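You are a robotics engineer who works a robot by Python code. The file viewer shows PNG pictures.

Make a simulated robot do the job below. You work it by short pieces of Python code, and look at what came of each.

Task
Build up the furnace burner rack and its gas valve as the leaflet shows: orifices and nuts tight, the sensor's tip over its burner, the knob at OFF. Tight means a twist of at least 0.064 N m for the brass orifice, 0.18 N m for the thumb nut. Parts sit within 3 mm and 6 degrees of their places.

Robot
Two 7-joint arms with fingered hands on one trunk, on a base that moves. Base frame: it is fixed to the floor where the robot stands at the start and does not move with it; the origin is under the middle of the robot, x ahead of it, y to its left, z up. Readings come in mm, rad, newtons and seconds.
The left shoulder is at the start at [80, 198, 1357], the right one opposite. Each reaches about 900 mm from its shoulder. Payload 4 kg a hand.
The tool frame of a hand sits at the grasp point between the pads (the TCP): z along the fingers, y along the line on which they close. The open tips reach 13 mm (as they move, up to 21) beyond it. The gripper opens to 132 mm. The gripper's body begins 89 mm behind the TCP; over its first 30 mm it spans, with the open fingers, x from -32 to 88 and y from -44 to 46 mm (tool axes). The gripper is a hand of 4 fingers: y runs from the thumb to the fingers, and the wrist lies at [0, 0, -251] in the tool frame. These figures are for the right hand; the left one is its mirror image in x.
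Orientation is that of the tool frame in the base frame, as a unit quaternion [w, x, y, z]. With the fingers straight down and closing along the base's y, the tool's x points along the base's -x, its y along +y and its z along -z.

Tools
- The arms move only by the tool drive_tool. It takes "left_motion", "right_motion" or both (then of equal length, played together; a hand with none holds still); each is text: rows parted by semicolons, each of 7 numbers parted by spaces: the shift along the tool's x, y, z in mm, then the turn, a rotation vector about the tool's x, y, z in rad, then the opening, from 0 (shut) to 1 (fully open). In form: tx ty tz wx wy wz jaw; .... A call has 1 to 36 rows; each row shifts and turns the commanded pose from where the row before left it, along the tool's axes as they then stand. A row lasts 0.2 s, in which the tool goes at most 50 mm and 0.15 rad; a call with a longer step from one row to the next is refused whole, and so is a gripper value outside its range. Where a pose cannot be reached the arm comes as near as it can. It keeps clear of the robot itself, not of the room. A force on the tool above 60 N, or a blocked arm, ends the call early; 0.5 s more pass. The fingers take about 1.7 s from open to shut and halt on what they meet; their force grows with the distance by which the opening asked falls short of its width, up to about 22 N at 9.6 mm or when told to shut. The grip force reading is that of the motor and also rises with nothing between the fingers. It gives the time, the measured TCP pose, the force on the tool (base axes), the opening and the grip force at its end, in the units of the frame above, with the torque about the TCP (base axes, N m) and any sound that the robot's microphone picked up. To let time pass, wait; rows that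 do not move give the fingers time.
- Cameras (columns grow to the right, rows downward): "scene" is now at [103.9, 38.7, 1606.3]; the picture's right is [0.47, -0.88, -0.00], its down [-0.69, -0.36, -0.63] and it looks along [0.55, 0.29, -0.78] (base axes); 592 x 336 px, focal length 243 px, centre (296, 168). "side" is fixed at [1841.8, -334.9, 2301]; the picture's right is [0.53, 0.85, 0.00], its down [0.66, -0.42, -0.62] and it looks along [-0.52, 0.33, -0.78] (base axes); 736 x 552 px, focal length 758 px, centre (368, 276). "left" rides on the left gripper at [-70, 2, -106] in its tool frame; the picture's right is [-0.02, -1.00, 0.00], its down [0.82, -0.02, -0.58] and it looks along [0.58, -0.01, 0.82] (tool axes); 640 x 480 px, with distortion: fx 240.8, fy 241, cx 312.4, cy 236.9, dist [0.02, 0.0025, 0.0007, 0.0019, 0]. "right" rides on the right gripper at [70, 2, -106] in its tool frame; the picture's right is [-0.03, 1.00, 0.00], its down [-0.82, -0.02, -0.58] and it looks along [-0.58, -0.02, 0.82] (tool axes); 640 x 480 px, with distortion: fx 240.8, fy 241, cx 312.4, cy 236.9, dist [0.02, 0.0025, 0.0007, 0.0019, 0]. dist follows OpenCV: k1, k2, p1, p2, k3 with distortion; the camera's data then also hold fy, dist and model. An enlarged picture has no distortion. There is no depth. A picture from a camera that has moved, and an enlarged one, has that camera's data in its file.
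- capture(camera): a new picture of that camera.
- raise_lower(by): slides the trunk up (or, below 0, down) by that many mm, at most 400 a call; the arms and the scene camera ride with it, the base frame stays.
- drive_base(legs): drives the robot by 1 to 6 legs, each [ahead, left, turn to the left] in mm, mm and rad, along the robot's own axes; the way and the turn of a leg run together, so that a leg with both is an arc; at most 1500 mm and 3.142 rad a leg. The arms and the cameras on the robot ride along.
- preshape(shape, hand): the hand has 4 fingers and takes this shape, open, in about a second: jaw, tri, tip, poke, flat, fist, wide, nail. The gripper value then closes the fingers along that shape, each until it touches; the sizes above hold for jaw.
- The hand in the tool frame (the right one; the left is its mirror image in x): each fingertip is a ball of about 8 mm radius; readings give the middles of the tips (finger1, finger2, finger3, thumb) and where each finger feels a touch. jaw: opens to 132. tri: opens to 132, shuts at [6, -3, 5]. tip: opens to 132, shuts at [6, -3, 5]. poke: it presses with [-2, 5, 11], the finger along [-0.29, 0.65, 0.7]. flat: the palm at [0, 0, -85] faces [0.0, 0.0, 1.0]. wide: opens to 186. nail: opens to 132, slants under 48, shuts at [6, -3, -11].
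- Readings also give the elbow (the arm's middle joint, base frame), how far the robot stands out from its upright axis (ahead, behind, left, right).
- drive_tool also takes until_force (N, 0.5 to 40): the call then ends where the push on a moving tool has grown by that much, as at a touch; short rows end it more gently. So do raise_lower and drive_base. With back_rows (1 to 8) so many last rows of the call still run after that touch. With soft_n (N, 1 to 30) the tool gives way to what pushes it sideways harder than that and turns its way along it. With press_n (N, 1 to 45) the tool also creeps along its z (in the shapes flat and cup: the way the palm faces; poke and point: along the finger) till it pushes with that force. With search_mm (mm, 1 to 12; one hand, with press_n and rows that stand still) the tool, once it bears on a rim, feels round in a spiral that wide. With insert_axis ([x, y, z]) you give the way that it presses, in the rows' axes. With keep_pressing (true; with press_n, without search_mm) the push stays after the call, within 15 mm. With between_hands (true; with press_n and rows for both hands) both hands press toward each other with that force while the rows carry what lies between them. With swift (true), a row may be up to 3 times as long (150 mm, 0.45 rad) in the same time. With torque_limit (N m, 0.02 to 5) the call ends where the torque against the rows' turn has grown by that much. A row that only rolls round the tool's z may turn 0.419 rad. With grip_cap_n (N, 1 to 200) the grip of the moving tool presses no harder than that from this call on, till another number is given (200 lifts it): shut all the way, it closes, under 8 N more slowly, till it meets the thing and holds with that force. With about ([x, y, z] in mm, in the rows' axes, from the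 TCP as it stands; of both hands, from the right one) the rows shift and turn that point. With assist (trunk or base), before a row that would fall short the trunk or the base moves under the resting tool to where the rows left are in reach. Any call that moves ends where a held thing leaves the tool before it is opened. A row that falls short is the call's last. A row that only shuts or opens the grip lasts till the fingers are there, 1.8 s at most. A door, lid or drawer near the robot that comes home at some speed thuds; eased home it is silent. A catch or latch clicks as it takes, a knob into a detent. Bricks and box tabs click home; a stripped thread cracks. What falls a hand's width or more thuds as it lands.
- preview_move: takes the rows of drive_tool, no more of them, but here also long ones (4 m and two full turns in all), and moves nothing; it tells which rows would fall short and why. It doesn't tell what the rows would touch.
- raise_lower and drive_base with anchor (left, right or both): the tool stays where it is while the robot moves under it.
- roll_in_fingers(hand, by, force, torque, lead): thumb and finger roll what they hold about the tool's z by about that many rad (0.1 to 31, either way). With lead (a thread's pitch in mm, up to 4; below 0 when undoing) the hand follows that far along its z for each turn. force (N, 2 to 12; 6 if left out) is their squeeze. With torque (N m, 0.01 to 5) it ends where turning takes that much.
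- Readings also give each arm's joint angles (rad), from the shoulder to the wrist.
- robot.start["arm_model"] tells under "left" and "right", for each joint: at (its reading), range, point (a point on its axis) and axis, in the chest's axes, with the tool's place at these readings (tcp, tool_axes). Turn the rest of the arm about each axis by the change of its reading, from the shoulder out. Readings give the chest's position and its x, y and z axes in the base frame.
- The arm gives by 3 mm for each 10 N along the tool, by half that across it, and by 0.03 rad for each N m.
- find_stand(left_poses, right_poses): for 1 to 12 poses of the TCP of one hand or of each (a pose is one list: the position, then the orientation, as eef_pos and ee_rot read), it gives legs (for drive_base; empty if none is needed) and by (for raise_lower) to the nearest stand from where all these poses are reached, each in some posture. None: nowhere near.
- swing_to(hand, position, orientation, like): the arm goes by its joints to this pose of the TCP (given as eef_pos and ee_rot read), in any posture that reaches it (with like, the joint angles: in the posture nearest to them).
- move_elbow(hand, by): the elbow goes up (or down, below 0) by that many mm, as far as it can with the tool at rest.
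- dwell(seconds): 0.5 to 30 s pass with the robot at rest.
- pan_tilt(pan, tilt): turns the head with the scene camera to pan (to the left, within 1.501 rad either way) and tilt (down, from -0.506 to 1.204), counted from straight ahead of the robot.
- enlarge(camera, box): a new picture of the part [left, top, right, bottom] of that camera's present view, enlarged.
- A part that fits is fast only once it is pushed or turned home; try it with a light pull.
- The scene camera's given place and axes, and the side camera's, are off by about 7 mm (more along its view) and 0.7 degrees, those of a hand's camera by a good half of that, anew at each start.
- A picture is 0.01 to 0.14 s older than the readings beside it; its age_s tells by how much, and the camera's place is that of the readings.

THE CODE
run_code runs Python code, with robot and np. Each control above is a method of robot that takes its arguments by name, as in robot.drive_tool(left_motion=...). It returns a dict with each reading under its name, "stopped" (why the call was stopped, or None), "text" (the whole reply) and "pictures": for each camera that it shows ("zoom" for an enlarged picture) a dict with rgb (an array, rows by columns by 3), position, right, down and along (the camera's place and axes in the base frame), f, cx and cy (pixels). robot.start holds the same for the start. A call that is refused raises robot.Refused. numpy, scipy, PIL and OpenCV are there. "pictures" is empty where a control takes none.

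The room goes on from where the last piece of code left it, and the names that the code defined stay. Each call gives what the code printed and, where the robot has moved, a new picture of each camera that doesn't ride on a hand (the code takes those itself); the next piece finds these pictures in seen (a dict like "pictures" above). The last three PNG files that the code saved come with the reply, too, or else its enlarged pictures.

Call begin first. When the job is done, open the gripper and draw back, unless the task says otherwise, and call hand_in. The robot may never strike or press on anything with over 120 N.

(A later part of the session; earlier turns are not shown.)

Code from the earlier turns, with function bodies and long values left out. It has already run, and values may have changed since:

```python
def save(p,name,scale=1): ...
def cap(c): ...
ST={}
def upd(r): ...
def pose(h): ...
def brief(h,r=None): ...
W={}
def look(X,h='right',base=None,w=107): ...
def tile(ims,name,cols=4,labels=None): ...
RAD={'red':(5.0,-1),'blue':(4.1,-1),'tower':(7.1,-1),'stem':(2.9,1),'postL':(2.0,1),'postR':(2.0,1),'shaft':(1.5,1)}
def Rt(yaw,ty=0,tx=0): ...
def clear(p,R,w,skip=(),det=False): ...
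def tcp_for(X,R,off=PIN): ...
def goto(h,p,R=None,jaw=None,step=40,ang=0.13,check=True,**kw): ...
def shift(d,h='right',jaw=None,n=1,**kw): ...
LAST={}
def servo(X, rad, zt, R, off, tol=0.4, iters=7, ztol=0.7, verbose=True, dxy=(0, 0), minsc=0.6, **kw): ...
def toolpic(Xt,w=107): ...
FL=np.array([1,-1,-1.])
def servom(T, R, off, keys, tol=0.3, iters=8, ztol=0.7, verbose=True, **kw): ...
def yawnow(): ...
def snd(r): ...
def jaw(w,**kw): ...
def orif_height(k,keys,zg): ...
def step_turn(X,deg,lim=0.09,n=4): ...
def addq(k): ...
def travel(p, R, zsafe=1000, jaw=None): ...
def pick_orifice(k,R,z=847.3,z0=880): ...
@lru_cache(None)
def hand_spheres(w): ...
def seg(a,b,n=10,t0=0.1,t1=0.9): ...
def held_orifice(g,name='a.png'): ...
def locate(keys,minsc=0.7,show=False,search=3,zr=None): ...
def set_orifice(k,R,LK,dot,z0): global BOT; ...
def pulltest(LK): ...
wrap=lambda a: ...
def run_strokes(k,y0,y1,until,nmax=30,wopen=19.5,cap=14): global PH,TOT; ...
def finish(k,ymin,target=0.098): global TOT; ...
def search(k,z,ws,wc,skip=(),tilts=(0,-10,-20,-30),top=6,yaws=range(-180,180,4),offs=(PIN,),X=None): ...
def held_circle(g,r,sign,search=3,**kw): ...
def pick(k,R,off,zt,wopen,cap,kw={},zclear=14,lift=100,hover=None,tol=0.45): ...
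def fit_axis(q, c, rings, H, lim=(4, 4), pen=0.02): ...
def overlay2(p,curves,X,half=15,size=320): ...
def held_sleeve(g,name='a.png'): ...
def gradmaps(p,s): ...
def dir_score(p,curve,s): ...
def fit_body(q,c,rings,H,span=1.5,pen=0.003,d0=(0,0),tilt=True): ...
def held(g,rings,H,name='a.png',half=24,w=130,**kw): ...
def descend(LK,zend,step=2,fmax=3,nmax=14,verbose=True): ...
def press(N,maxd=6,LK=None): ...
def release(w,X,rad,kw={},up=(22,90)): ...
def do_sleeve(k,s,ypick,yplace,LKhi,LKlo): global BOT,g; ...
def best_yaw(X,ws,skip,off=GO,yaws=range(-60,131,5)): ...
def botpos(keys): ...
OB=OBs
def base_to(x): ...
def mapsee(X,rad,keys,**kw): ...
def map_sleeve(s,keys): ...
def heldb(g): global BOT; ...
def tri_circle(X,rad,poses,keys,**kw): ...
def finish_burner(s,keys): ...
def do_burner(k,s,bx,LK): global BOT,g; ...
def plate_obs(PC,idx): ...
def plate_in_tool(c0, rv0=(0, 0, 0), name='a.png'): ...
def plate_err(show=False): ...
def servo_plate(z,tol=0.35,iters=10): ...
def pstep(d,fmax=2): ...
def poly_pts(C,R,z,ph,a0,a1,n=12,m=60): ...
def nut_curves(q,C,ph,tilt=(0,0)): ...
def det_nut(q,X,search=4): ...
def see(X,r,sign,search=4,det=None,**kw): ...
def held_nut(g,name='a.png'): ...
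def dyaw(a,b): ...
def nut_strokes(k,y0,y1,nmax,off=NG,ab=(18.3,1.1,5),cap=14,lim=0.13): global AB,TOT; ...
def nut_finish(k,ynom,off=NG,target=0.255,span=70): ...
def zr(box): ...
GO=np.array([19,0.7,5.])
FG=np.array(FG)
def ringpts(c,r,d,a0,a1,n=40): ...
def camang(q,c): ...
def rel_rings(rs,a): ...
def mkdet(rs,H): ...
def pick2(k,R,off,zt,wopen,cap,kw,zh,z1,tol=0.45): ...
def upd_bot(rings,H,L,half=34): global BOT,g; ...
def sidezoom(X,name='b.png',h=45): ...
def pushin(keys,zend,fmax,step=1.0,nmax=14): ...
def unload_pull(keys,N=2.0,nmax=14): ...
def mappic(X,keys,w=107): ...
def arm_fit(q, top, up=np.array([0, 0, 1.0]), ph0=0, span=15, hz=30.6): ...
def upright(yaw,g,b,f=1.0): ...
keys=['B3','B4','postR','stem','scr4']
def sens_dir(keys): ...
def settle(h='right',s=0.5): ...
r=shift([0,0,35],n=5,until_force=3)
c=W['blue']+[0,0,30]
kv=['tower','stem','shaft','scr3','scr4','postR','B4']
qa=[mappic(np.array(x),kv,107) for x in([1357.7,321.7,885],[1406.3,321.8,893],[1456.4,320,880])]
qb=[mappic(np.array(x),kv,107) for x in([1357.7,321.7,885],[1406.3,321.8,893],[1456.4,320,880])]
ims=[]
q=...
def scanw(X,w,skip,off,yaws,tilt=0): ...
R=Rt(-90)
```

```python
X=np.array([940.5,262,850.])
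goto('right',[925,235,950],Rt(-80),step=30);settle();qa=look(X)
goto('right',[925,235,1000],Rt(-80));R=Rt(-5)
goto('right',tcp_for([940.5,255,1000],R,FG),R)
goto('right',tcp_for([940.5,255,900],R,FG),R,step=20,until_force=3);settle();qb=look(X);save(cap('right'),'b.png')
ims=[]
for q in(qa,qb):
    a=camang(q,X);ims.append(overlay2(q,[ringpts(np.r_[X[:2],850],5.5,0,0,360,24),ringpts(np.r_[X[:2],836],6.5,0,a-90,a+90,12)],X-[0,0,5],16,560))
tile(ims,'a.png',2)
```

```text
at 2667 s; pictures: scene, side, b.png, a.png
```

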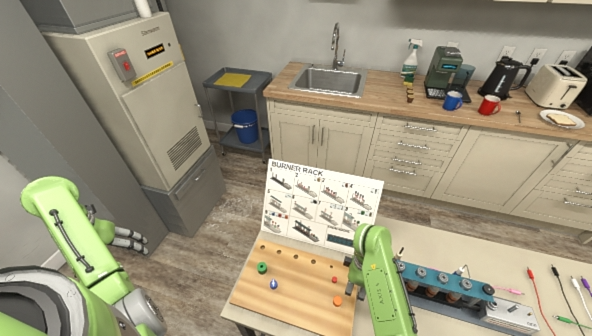

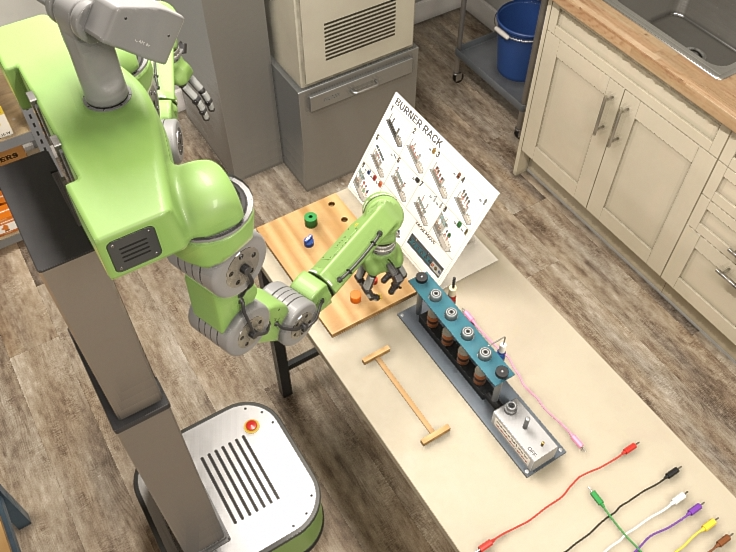

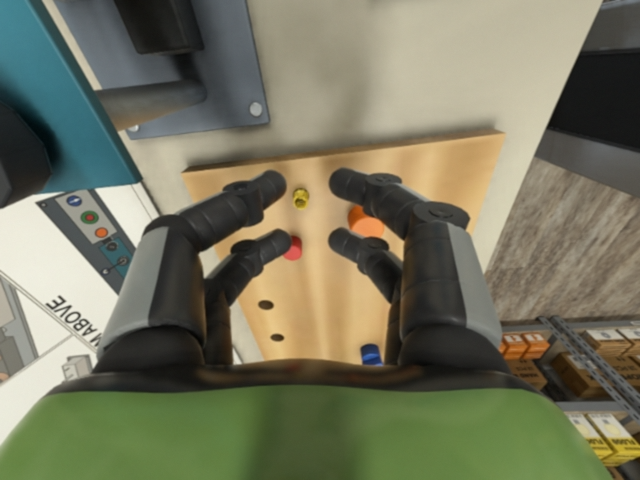

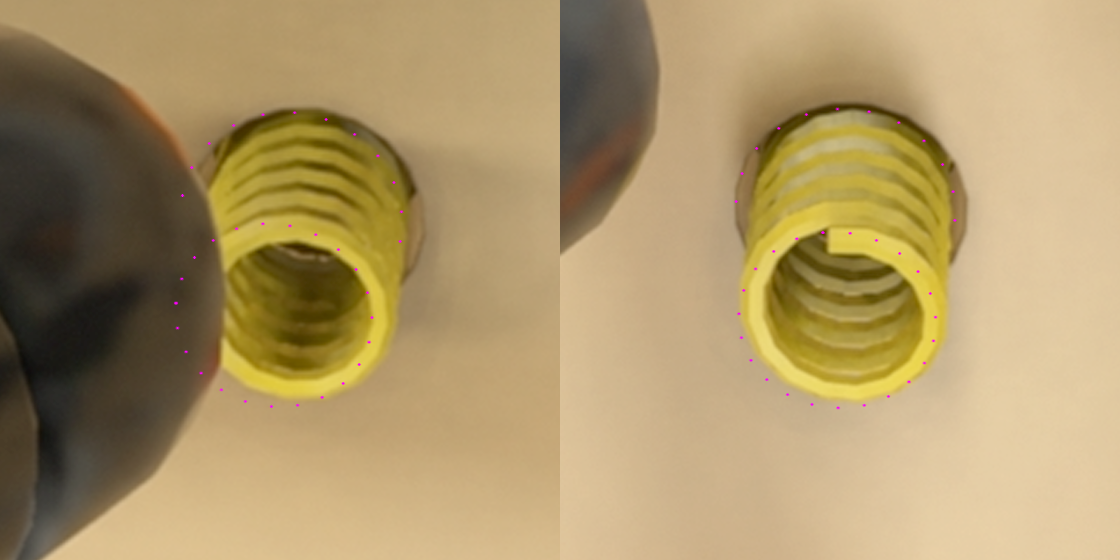

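```python
SPR=[(5.8,0,(95,265),1),(6.7,13.4,(-80,80),0.8),(4.4,0,(110,250),0.5)]
det_spr=mkdet(SPR,13.4);W['spring']=np.array([940.5,262.2,849.4]);RAD['spring']=(0,0)
kw=dict(det=det_spr,minsc=2);X=W['spring']
servo(X,(0,0),880,R,FG,tol=0.8,ztol=1.5,**kw);im1=LAST['ov']()
r=shift([0,0,-16],n=4,until_force=2.5);assert not r['stopped']
servo(X,(0,0),864,R,FG,tol=0.6,**kw)
r=shift([0,0,-15],n=5,until_force=2.5);assert not r['stopped']
e=servo(X,(0,0),847.3,R,FG,tol=0.4,ztol=0.4,**kw);print(settle()['right_mean force'])
tile([im1,LAST['ov']()],'a.png',2);save(cap('right'),'b.png');sidezoom([945,262,850],'c.png',61);
```

```text
servo 1 err [-0.21  0.36 -0.45] tilt [0.06 0.07 0.07] C [941.52 261.15 849.4 ] sc 4.44
  servo 4 err [-0.27 -0.34  0.06] tilt [0.08 0.17 0.04] C [940.27 260.17 849.4 ] sc 4.17
  servo 3 err [0.08 0.36 0.39] tilt [ 0.13  0.03 -0.02] C [941.6  261.84 849.4 ] sc 3.76
[0.12, 0.29, 0.3]
at 2676 s; pictures: scene, side, a.png, b.png, c.png
```

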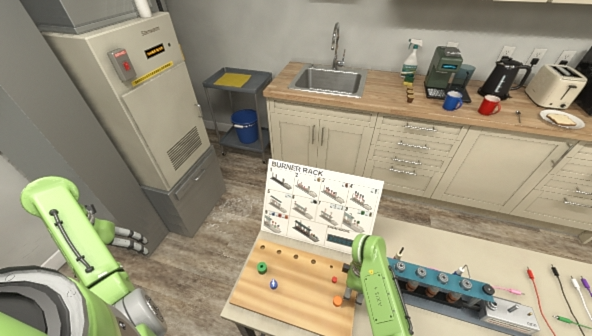

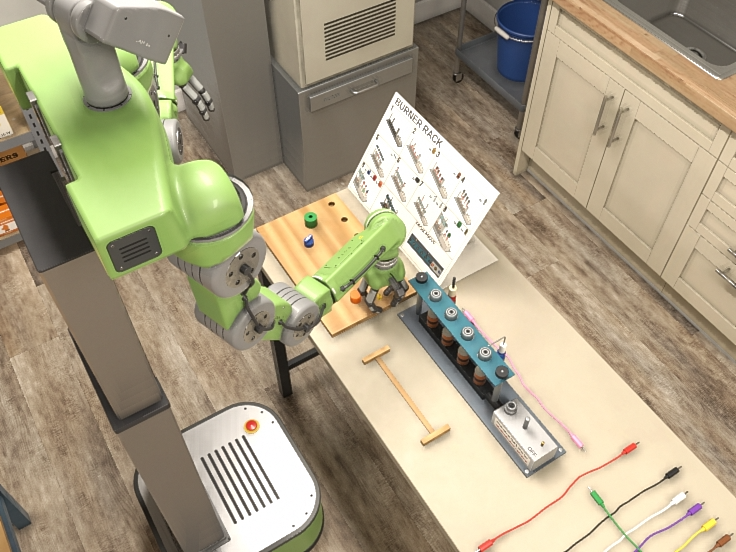

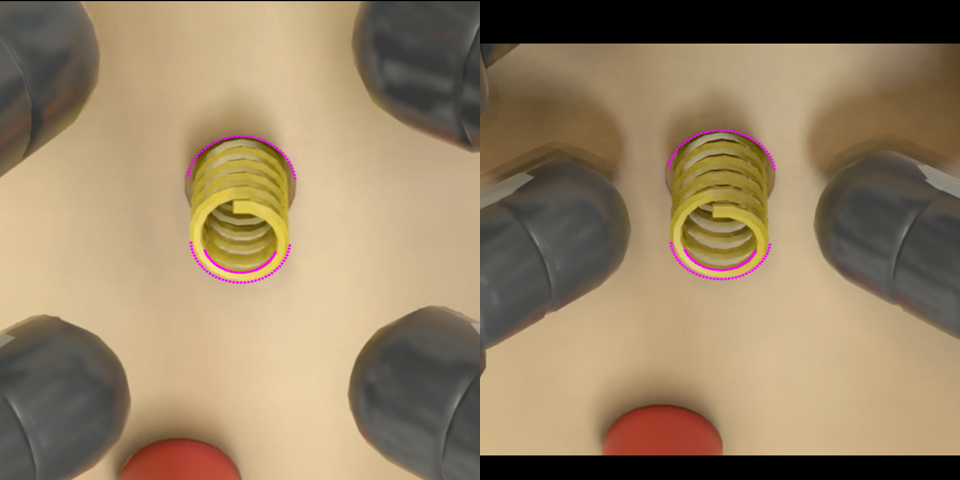

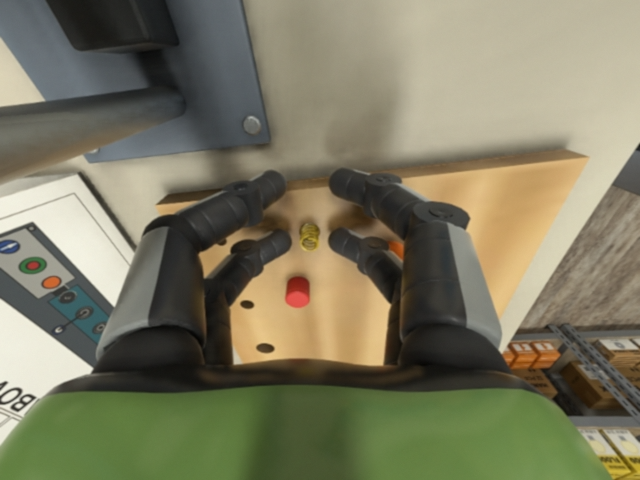

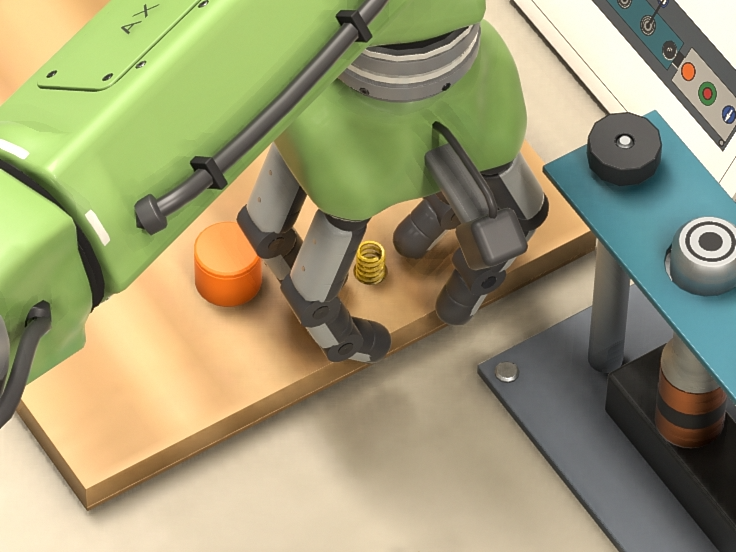

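```python
jaw(0,grip_cap_n=6);r=settle()
C,p,R0,sc=see(X,0,0,det=det_spr);g=R0.T@(C-p);print('gripped',g,sc,r.get('right_touch'),r['right_mean force'],r['right_grip_width'],r.get('right_grip_force'))
im1=LAST['ov']()
if r.get('right_touch') and r['right_touch'][1] and r['right_touch'][2]:
    r=shift([0,0,20],n=5,until_force=4);print(r['stopped'],settle()['right_mean force'])
    shift([0,0,15],n=2)
q=toolpic(g+[0,0,8]);tile([im1,overlay2(q,[ringpts(g*FL,5.8,0,0,360,24)]+[ringpts(g*FL,5.8,d,-40,40,8) for d in(15,20,25,30)],g*FL-[0,0,10],22,480)],'a.png',2)
p,R0=pose('right');sidezoom(p+R0@g,'c.png',61);
```

```text
gripped [-17.37   0.28   2.46] 3.423817070505675 [None, [-18.4, 5.8, 5.0], [-19.5, -6.0, 5.1], None] [0.01, 0.43, 0.26] 2.8 None
None [-0.06, 0.23, -0.25]
at 2681 s; pictures: scene, side, a.png, c.png
```

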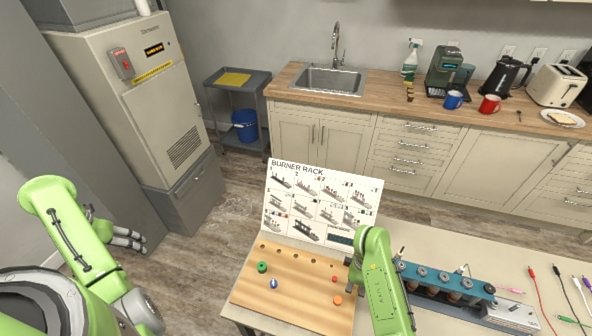

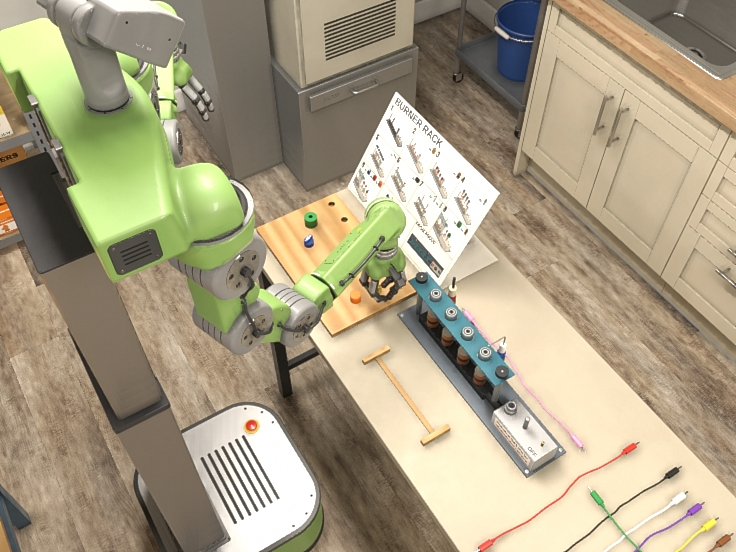

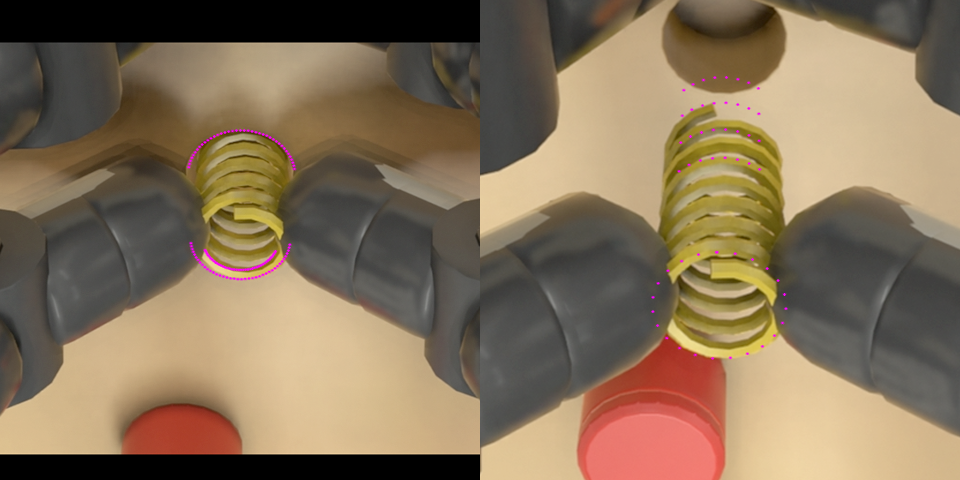

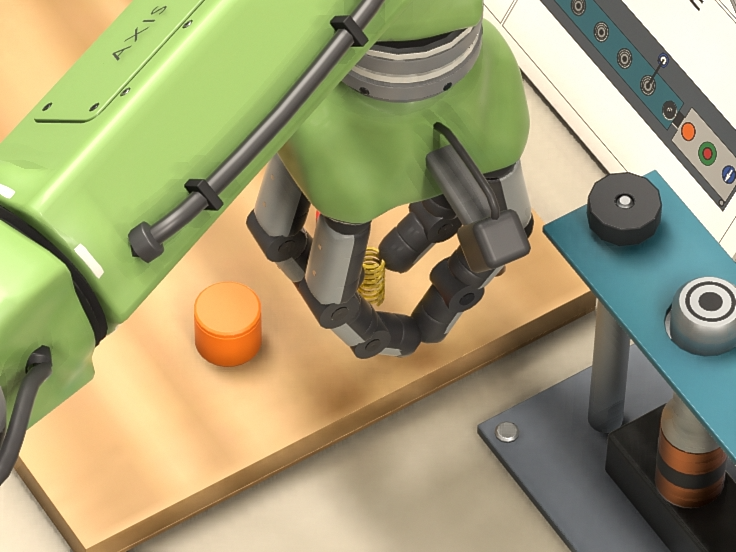

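```python
OB.pop('spring',None)
BOT=np.array([-17.4,0.3,27.])
r=shift([0,-10,60],n=4,until_force=3);assert not r['stopped']
p,R0=pose('right');goto('right',[p[0],p[1],1060],R0,step=30)
base_to(1130)
R=Rt(0)
goto('right',[1375,260,1060],R)
goto('right',tcp_for([1357.7,321.7,1020],R,BOT),R,step=25);settle()
kv=['stem','shaft','scr3','scr4','postR','B4','tower']
print(locate(kv,show=True),LAST['loc']);save(cap('right'),'b.png')
def sprpic():
    q=toolpic(g+[0,0,8]);return overlay2(q,[ringpts(g*FL,5.8,0,0,360,24)]+[ringpts(g*FL,5.8,d,-40,40,8) for d in(15,20,25,30)],g*FL-[0,0,10],22,480)
tile([sprpic()],'a.png')
```

```text
base [1131.2, -221.5, 1.576] None
(array([1373.58,  320.93, 1047.97]), array([[ 1., -0.,  0.],
       [-0., -1., -0.],
       [ 0.,  0., -1.]])) (['shaft', 'scr4', 'B4', 'tower'], 0.097, array([ 0.72,  0.51, -0.8 ,  0.45, -4.31, -2.06]))
at 2691 s; pictures: scene, side, loc.png, b.png, a.png
```

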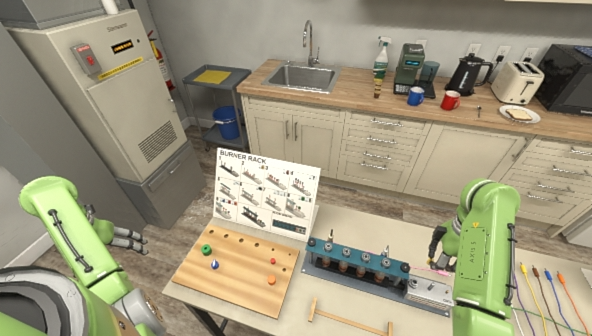

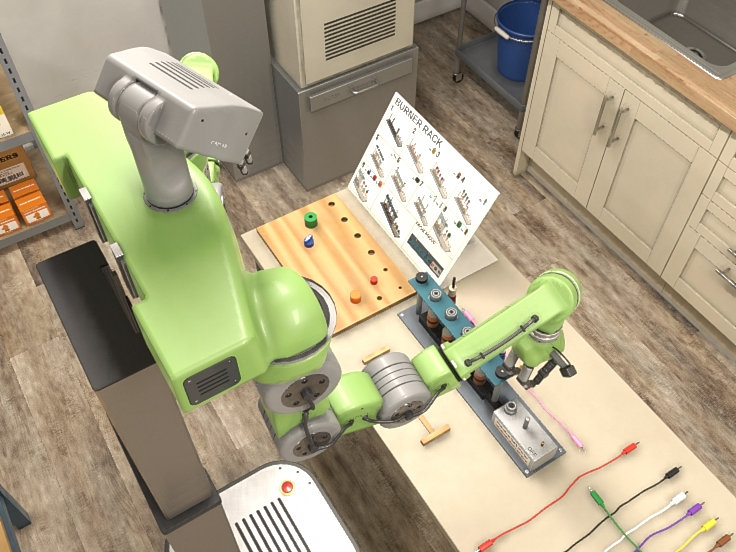

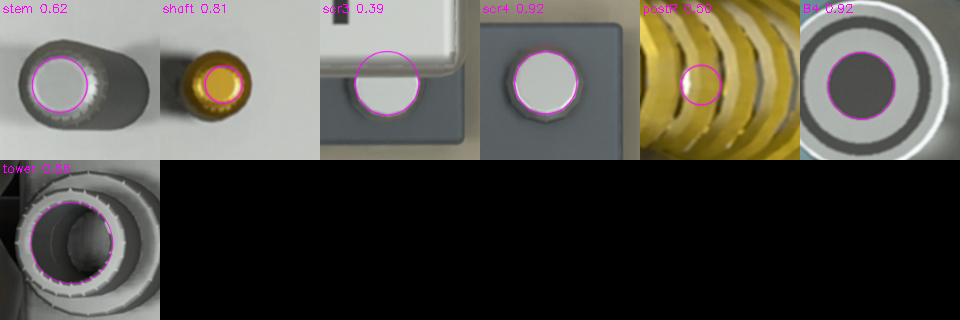

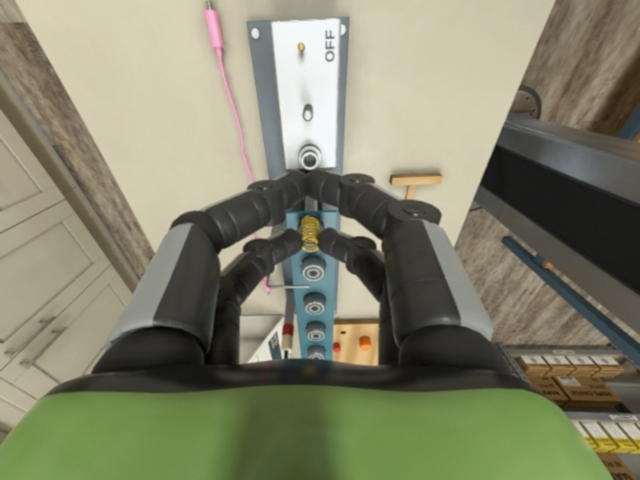

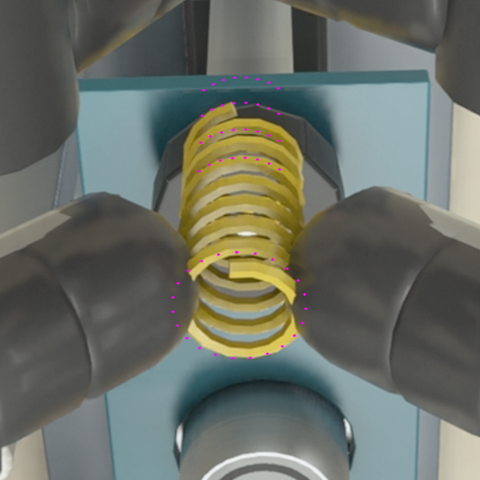

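```python
print([k for k in ST if 'elbow' in k],[ST[k] for k in ST if 'elbow' in k])
T=W['tower'][:2]+[-0.3,0]
servom([*T,1000],R,BOT,kv,tol=1,ztol=2)
r=shift([0,0,-60],n=8,until_force=3);assert not r['stopped']
servom([*T,940],R,BOT,kv,tol=0.7,ztol=2)
r=shift([0,0,-38],n=8,until_force=2.5);assert not r['stopped']
servom([*T,900],R,BOT,kv,tol=0.35,show=True)
print([ST[k] for k in ST if 'elbow' in k])
q=toolpic(g+[0,0,20]);tile([sprpic(),q['rgb']],'a.png',2);sidezoom([1370,321,900],'c.png',61);
```

```text
['left_elbow', 'right_elbow'] [[785.2, -70.1, 1198.9], [1343.8, 27.1, 1215.0]]
  servom 1 err [-0.43  0.29  0.03] tilt [ 0.21 -0.08 -0.23] (['shaft', 'scr4', 'B4'], 0.022, array([ 0.25,  0.61,  0.19,  0.64, -0.47,  0.25]))
  servom 1 err [-0.59  0.2   0.81] tilt [ 0.28  0.02 -0.14] (['shaft', 'scr4', 'postR', 'B4'], 0.064, array([ 0.54, -0.63,  1.13, -0.37,  0.59,  0.44]))
  servom 6 err [ 0.26 -0.03  0.62] tilt [ 0.24 -0.04 -0.22] (['shaft'], 0.006, array([ 0.39, -0.8 , -1.02,  0.06,  0.24, -0.57]))
[[785.2, -70.1, 1198.9], [1344.0, 16.5, 1165.7]]
at 2703 s; pictures: scene, side, loc.png, a.png, c.png
```

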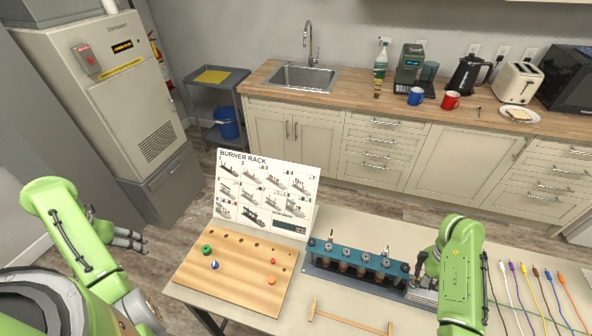

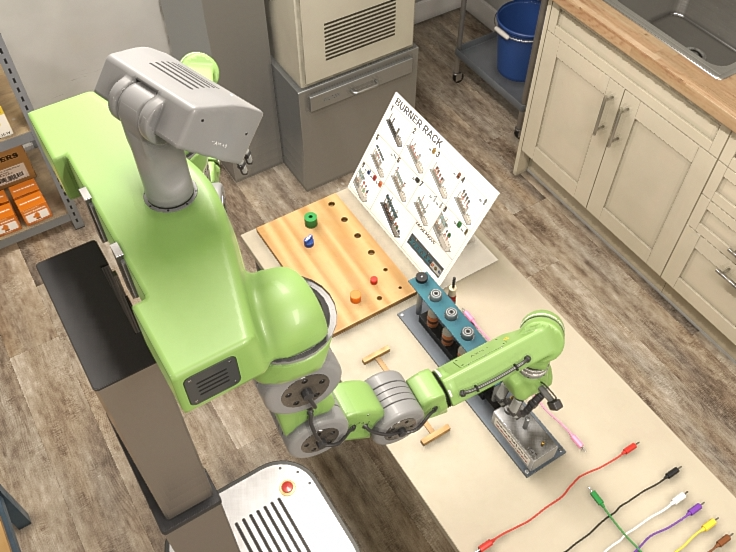

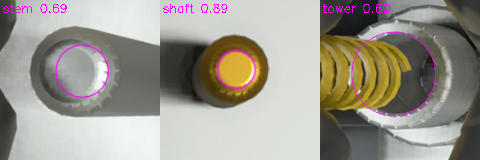

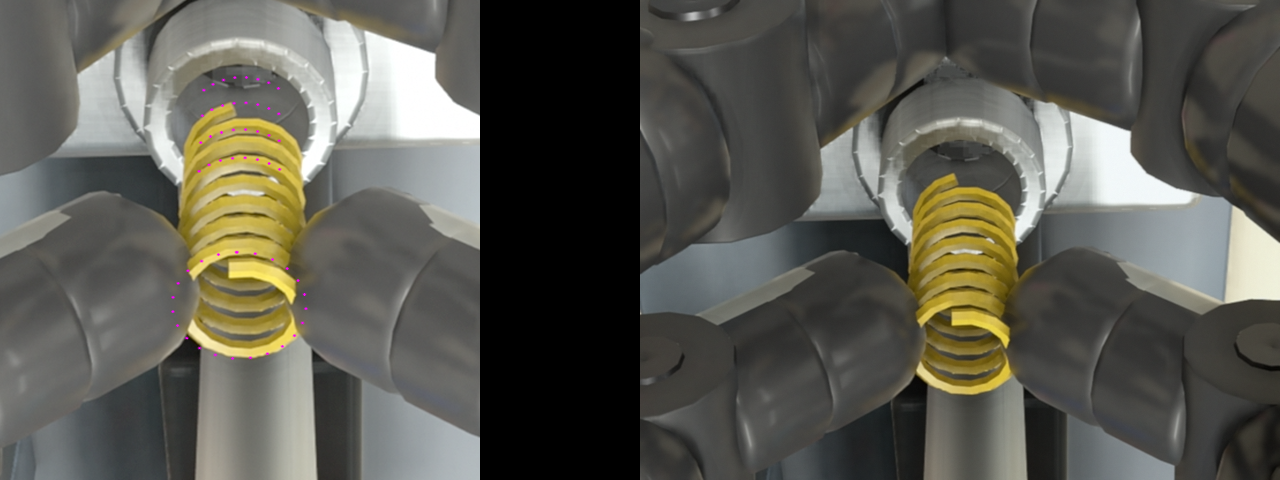

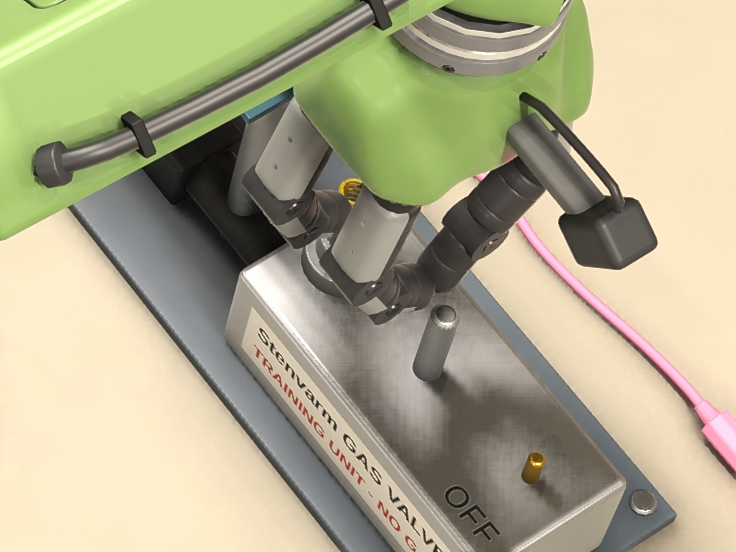

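```python
e=servo(W['tower'],(7.1,-1),899,R,BOT,tol=0.35,dxy=(-0.3,0),ang=(-75,75),rtol=0.02,minsc=0.5);im0=LAST['im']
z,F=descend(['shaft'],885.5,step=2,fmax=2.0,nmax=8)
print(settle().get('right_touch'))
q=toolpic(g+[0,0,10]);tile([sprpic(),q['rgb']],'a.png',2);sidezoom([1370,321,900],'c.png',61);
```

```text
servo 4 err [-0.08  0.25  0.07] tilt [ 0.2  -0.01 -0.15] C [1357.34  323.87  894.94] sc 0.82
897.8 [0.2, 0.4, 0.0] | 894.9 [0.4, -0.1, 0.6] | 893.8 [0.5, -0.3, 0.1] | 891.0 [0.0, -0.3, -0.1] | 889.4 [-0.2, -0.4, -0.2] | 888.8 [0.3, -0.0, 0.2] | 884.9 [0.2, -0.3, 0.0]
[None, [-18.5, 5.8, 4.3], [-18.6, -6.0, 5.1], None]
at 2715 s; pictures: scene, side, a.png, c.png
```

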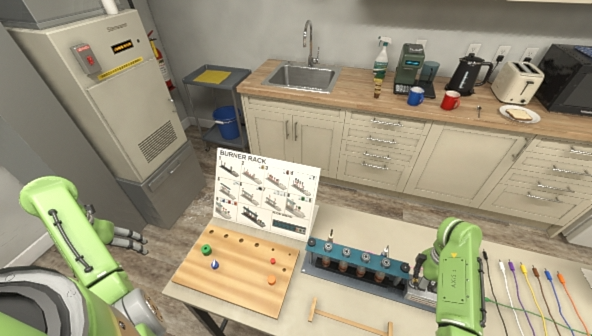

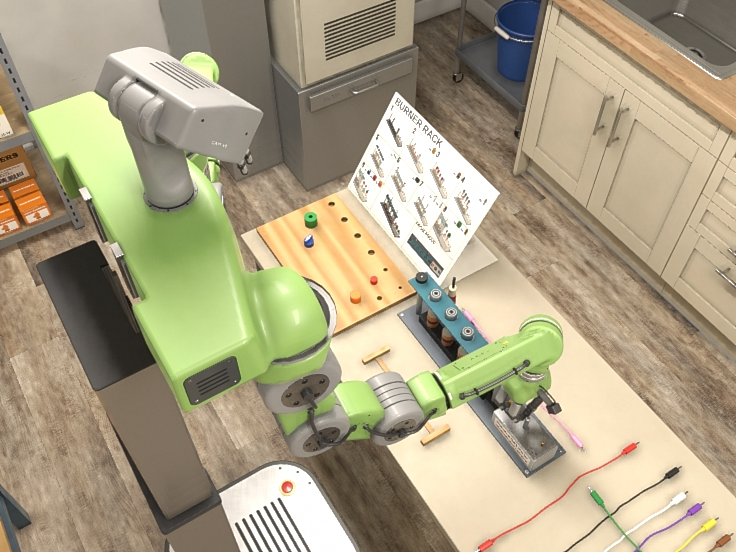

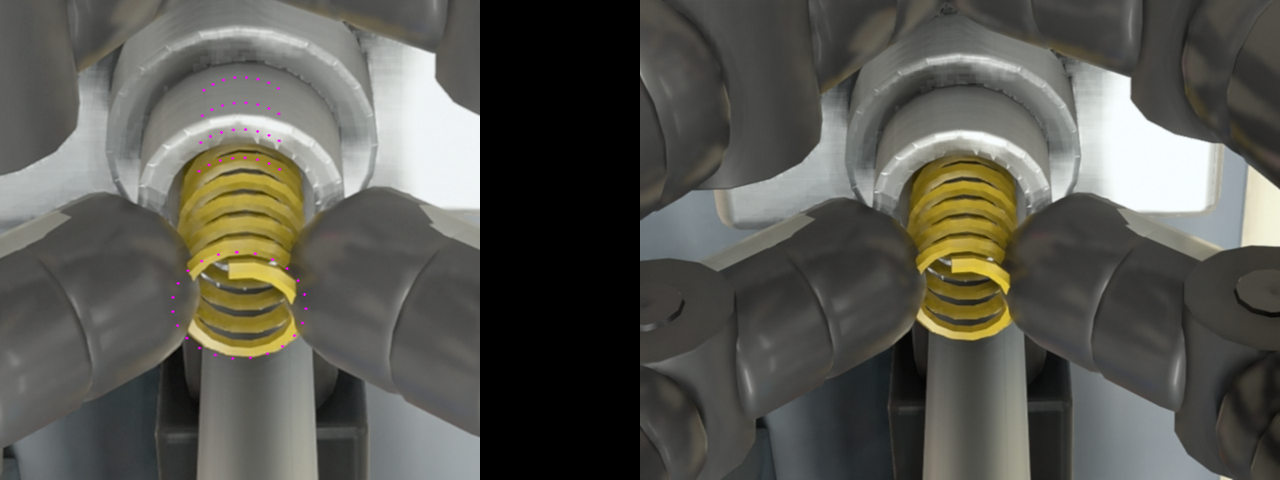

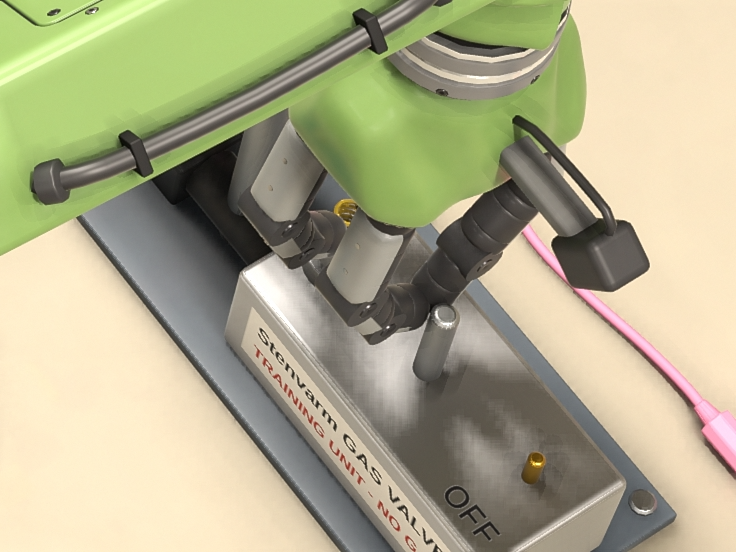

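```python
r=shift([0,0,-1],until_force=2);print(r['stopped'],settle()['right_mean force'])
r=jaw(20);print(snd(r));r=settle();print(r.get('right_touch'),r['right_mean force'])
r=shift([0,0,22],n=5,until_force=2.5);print(r['stopped'])
q=mappic(W['tower']+[0,0,2],kv);c=W['tower']
im=overlay2(q,[ringpts(np.r_[c[:2],zz],5.8,0,120,240,12) for zz in(895,900,905)],c,20,520)
r=shift([6,0,60],n=6,until_force=3);print(r['stopped']);shift([0,0,60],n=2)
tile([im],'a.png');sidezoom([1370,321,900],'c.png',61);
```

```text
None [0.25, 0.04, 0.15]
[]
None [0.08, -0.4, 0.08]
None
None
at 2723 s; pictures: scene, side, a.png, c.png
```

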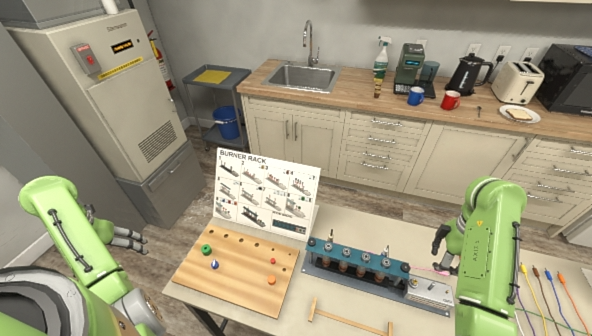

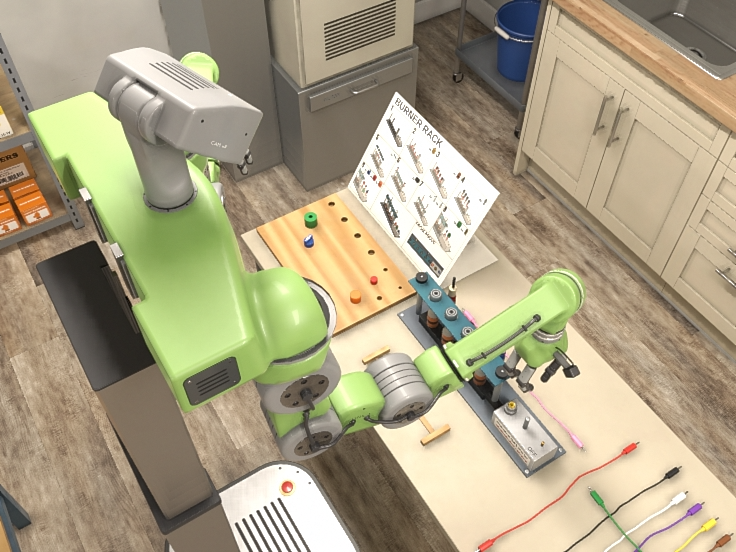

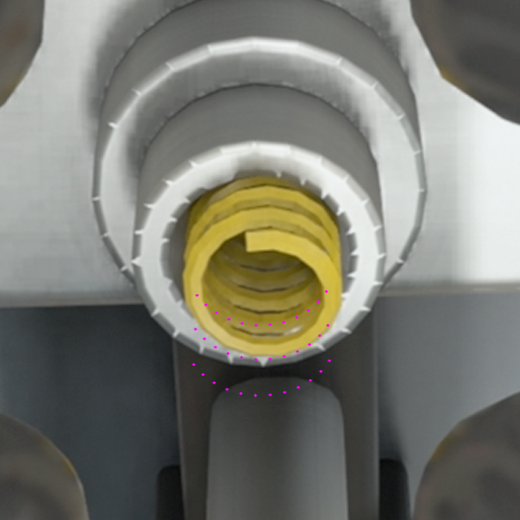

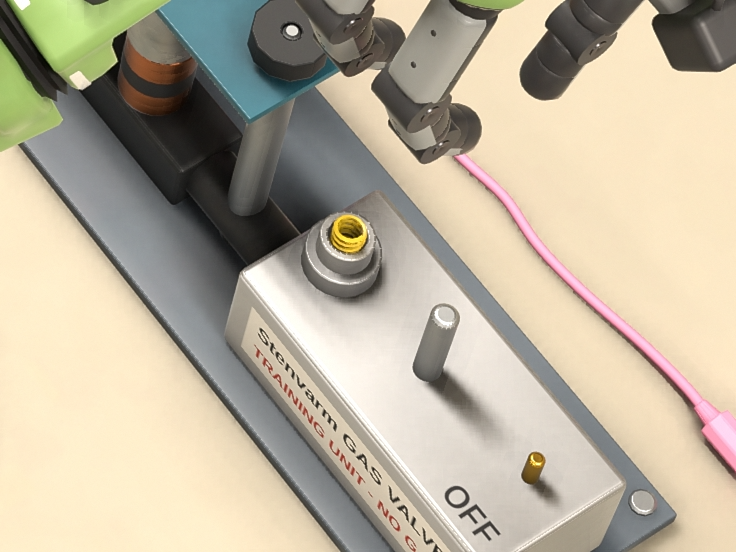

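```python
OB['spring']=(*W['tower'][:2],6,901.5)
goto('right',[1330,230,1080],Rt(-40))
base_to(760)
scanw(np.array([648,239.5,857]),(0,43),('coil',),GO,range(-180,1,15))
brief('right')
```

```text
base [758.9, -218.8, 1.573] None
t0 x19 -180:-4knob -165:-4knob -150:5knob -135:9knob -120:9knob -105:13knob -90:21knob -75:30knob -60:39knob -45:44knob -30:44knob -15:40knob 0:32knob
right pos [ 955.5  231.2 1080.2] yaw -40.0 z [0.003, -0.003, -1.0] F [-0.5, -0.5, 0.3] T [-0.01, -0.02, 0.03] w 20.8 gf 0.1 stop None
at 2728 s; pictures: scene, side
```

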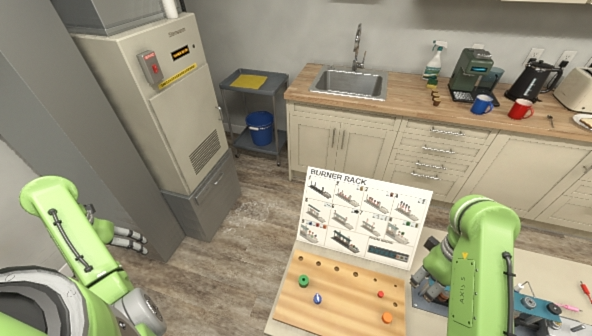

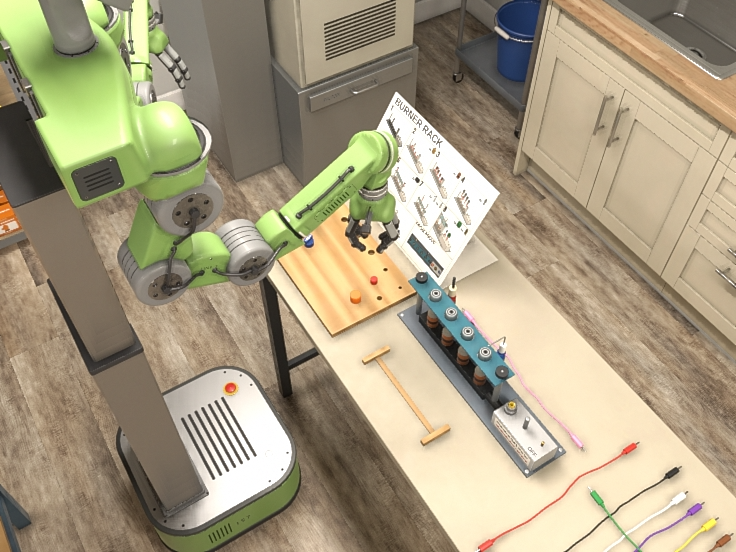

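```python
R=Rt(-60)
goto('right',tcp_for([648,239.5,1000],R,GO),R,jaw=43/132)
g=pick2('coil',R,GO,856,43,12,dict(minsc=0.6),925,880)
COIL=[(5.5,0,(0,360),1),(16.5,0.7,(120,240),1),(16.5,27.8,(-45,45),1)]
g=held(g,COIL,28.2,half=30,w=150);save(cap('right'),'b.png')
```

```text
clear (39.104945350081714, 'knob')
Traceback (most recent call last):
  File "code169", line 3, in <module>
    g=pick2('coil',R,GO,856,43,12,dict(minsc=0.6),925,880)
  File "code139", line 18, in pick2
    servo(X,RAD[k],z1,R,off,tol=0.7,verbose=False,**kw)
    ~~~~~^^^^^^^^^^^^^^^^^^^^^^^^^^^^^^^^^^^^^^^^^^^^^^
  File "code40", line 14, in servo
    if sc<minsc: raise Short('lost %.2f'%sc)
                 ^^^^^^^^^^^^^^^^^^^^^^^^^^^
Short: lost 0.58
at 2736 s; pictures: scene, side, 6912_zoom.png, 6915_zoom.png, 6918_zoom.png
```

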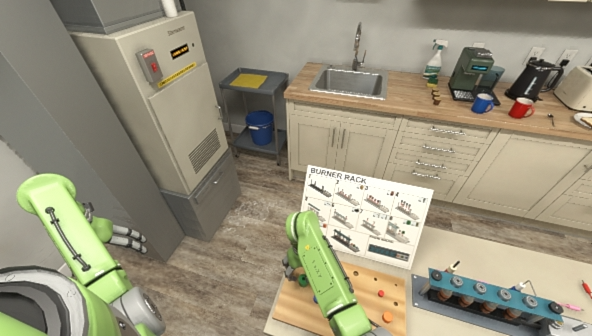

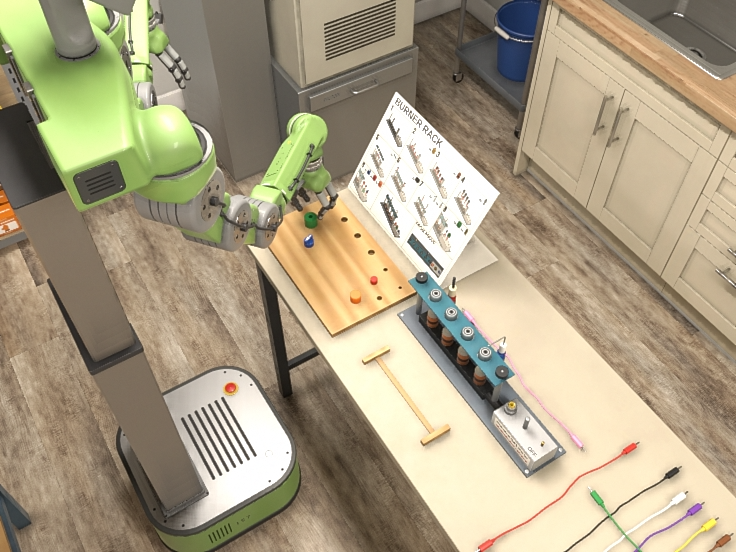

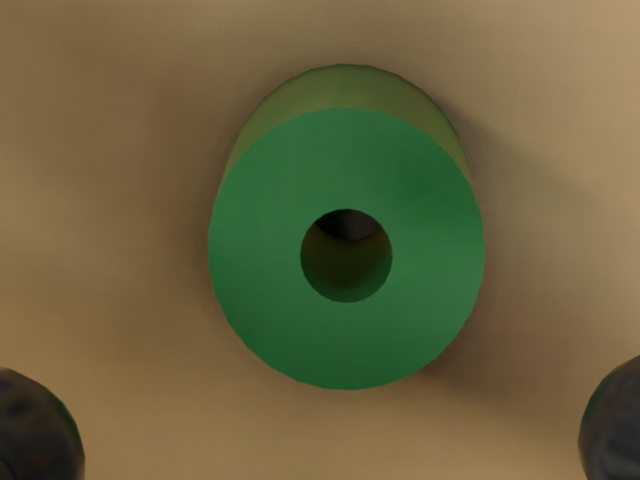

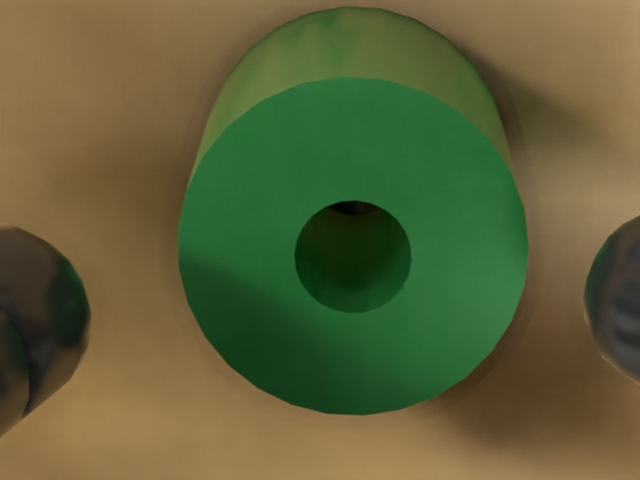

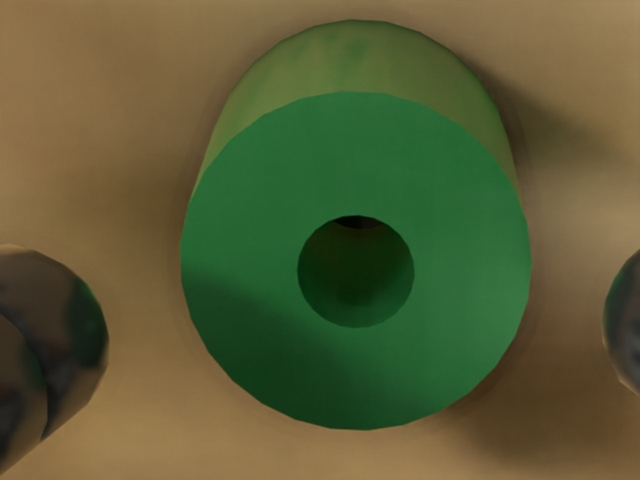

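```python
COIL=[(5.5,0,(0,360),0.7),(16.5,0,(120,240),1),(16.5,0,(-60,60),1),(16.5,28.2,(-45,45),0.6)]
det_coil=mkdet(COIL,28.2);kw=dict(det=det_coil,minsc=2);X=W['coil']
servo(X,(0,0),880,R,GO,tol=0.7,**kw)
r=shift([0,0,-24],n=6,until_force=2.5);assert not r['stopped']
e=servo(X,(0,0),856,R,GO,tol=0.35,**kw);assert np.hypot(*e[:2])<0.8
jaw(0,grip_cap_n=12);r=settle()
C,p,R0,sc=see(X,0,0,det=det_coil);g=R0.T@(C-p);print('gripped',g,sc,r.get('right_touch'),r['right_mean force'],r['right_grip_width'])
g=held(g,COIL,28.2,name='c.png',half=30,w=150)
r=shift([0,0,20],n=4,until_force=6);print(r['stopped'],settle()['right_mean force'])
g=held(g,COIL,28.2,half=30,w=150)
```

```text
servo 0 err [0.58 0.21 0.22] tilt [ 0.03  0.13 -0.25] C [643.77 240.13 864.23] sc 3.33
  servo 6 err [-0.04 -0.32  0.81] tilt [ 0.06  0.17 -0.26] C [642.49 238.94 864.23] sc 2.49
gripped [19.37  0.44 -4.05] 2.5388116976343555 None [0.16, 0.02, 0.05] 23.4
held top [19.41  0.52 -4.05] bot [18.67  0.69 24.15] sc 3.70
None [0.5, -0.22, -0.68]
held top [19.25  0.46 -4.05] bot [18.6   0.67 24.15] sc 3.93
at 2746 s; pictures: scene, side, c.png, a.png
```

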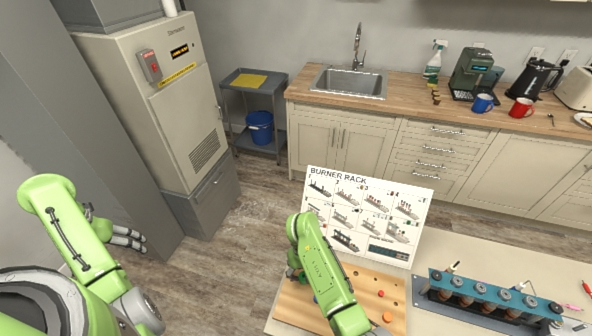

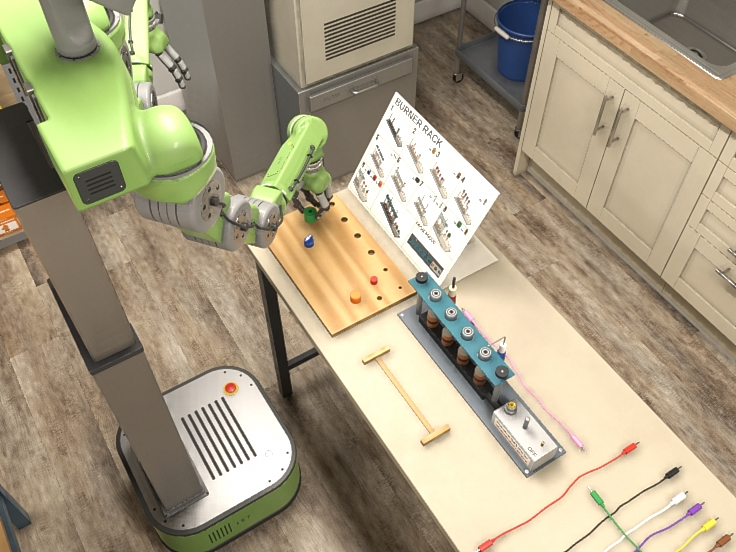

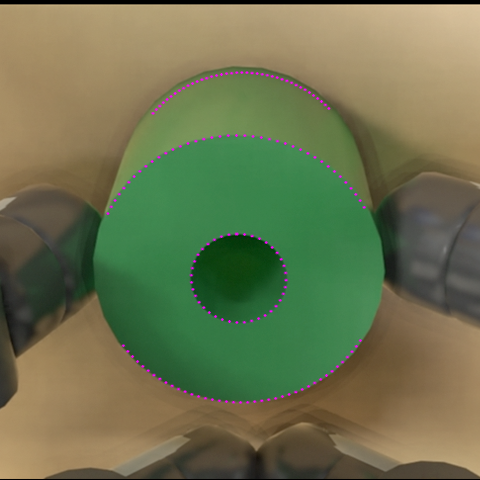

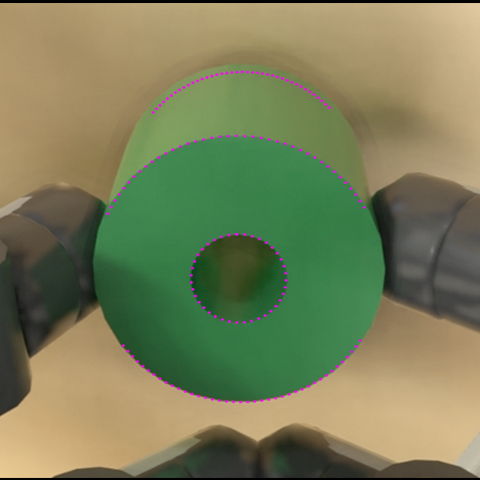

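```python
r=settle();print(r.get('right_touch'),r['right_grip_width'],r['right_mean force'])
assert r.get('right_touch')
OB.pop('coil',None)
shift([0,0,60],n=3)
p,R0=pose('right');goto('right',[p[0]+20,230,1060],R0,step=30)
goto('right',[960,220,1070],Rt(-90))
base_to(1170)
R=Rt(-120)
goto('right',tcp_for([1406,321.8,1040],R,GO),R)
upd_bot(COIL,28.2,0,30)
goto('right',tcp_for([1406.3,321.8,975],R,BOT),R,step=20);settle()
kv=['stem','shaft','scr3','scr4','postR','B4']
print(locate(kv,show=True),LAST['loc']);save(cap('right'),'b.png');upd_bot(COIL,28.2,0,30)
```

```text
[[19.0, 16.7, 3.7], None, None, [17.8, -16.2, 5.3]] 18.9 [0.02, -0.39, -0.79]
base [1164.3, -218.5, 1.572] None
held top [19.14  0.51 -4.05] bot [19.55  0.49 24.15] sc 4.68
(array([1417.88,  339.13,  998.37]), array([[-0.5 , -0.87, -0.  ],
       [-0.87,  0.5 ,  0.  ],
       [-0.  ,  0.  , -1.  ]])) (['shaft', 'scr3', 'postR'], 0.012, array([ 0.42, -0.34, -0.33, -1.76, -0.87,  0.31]))
held top [19.13  0.51 -4.05] bot [19.58  0.54 24.15] sc 4.53
at 2758 s; pictures: scene, side, loc.png, b.png, a.png
```

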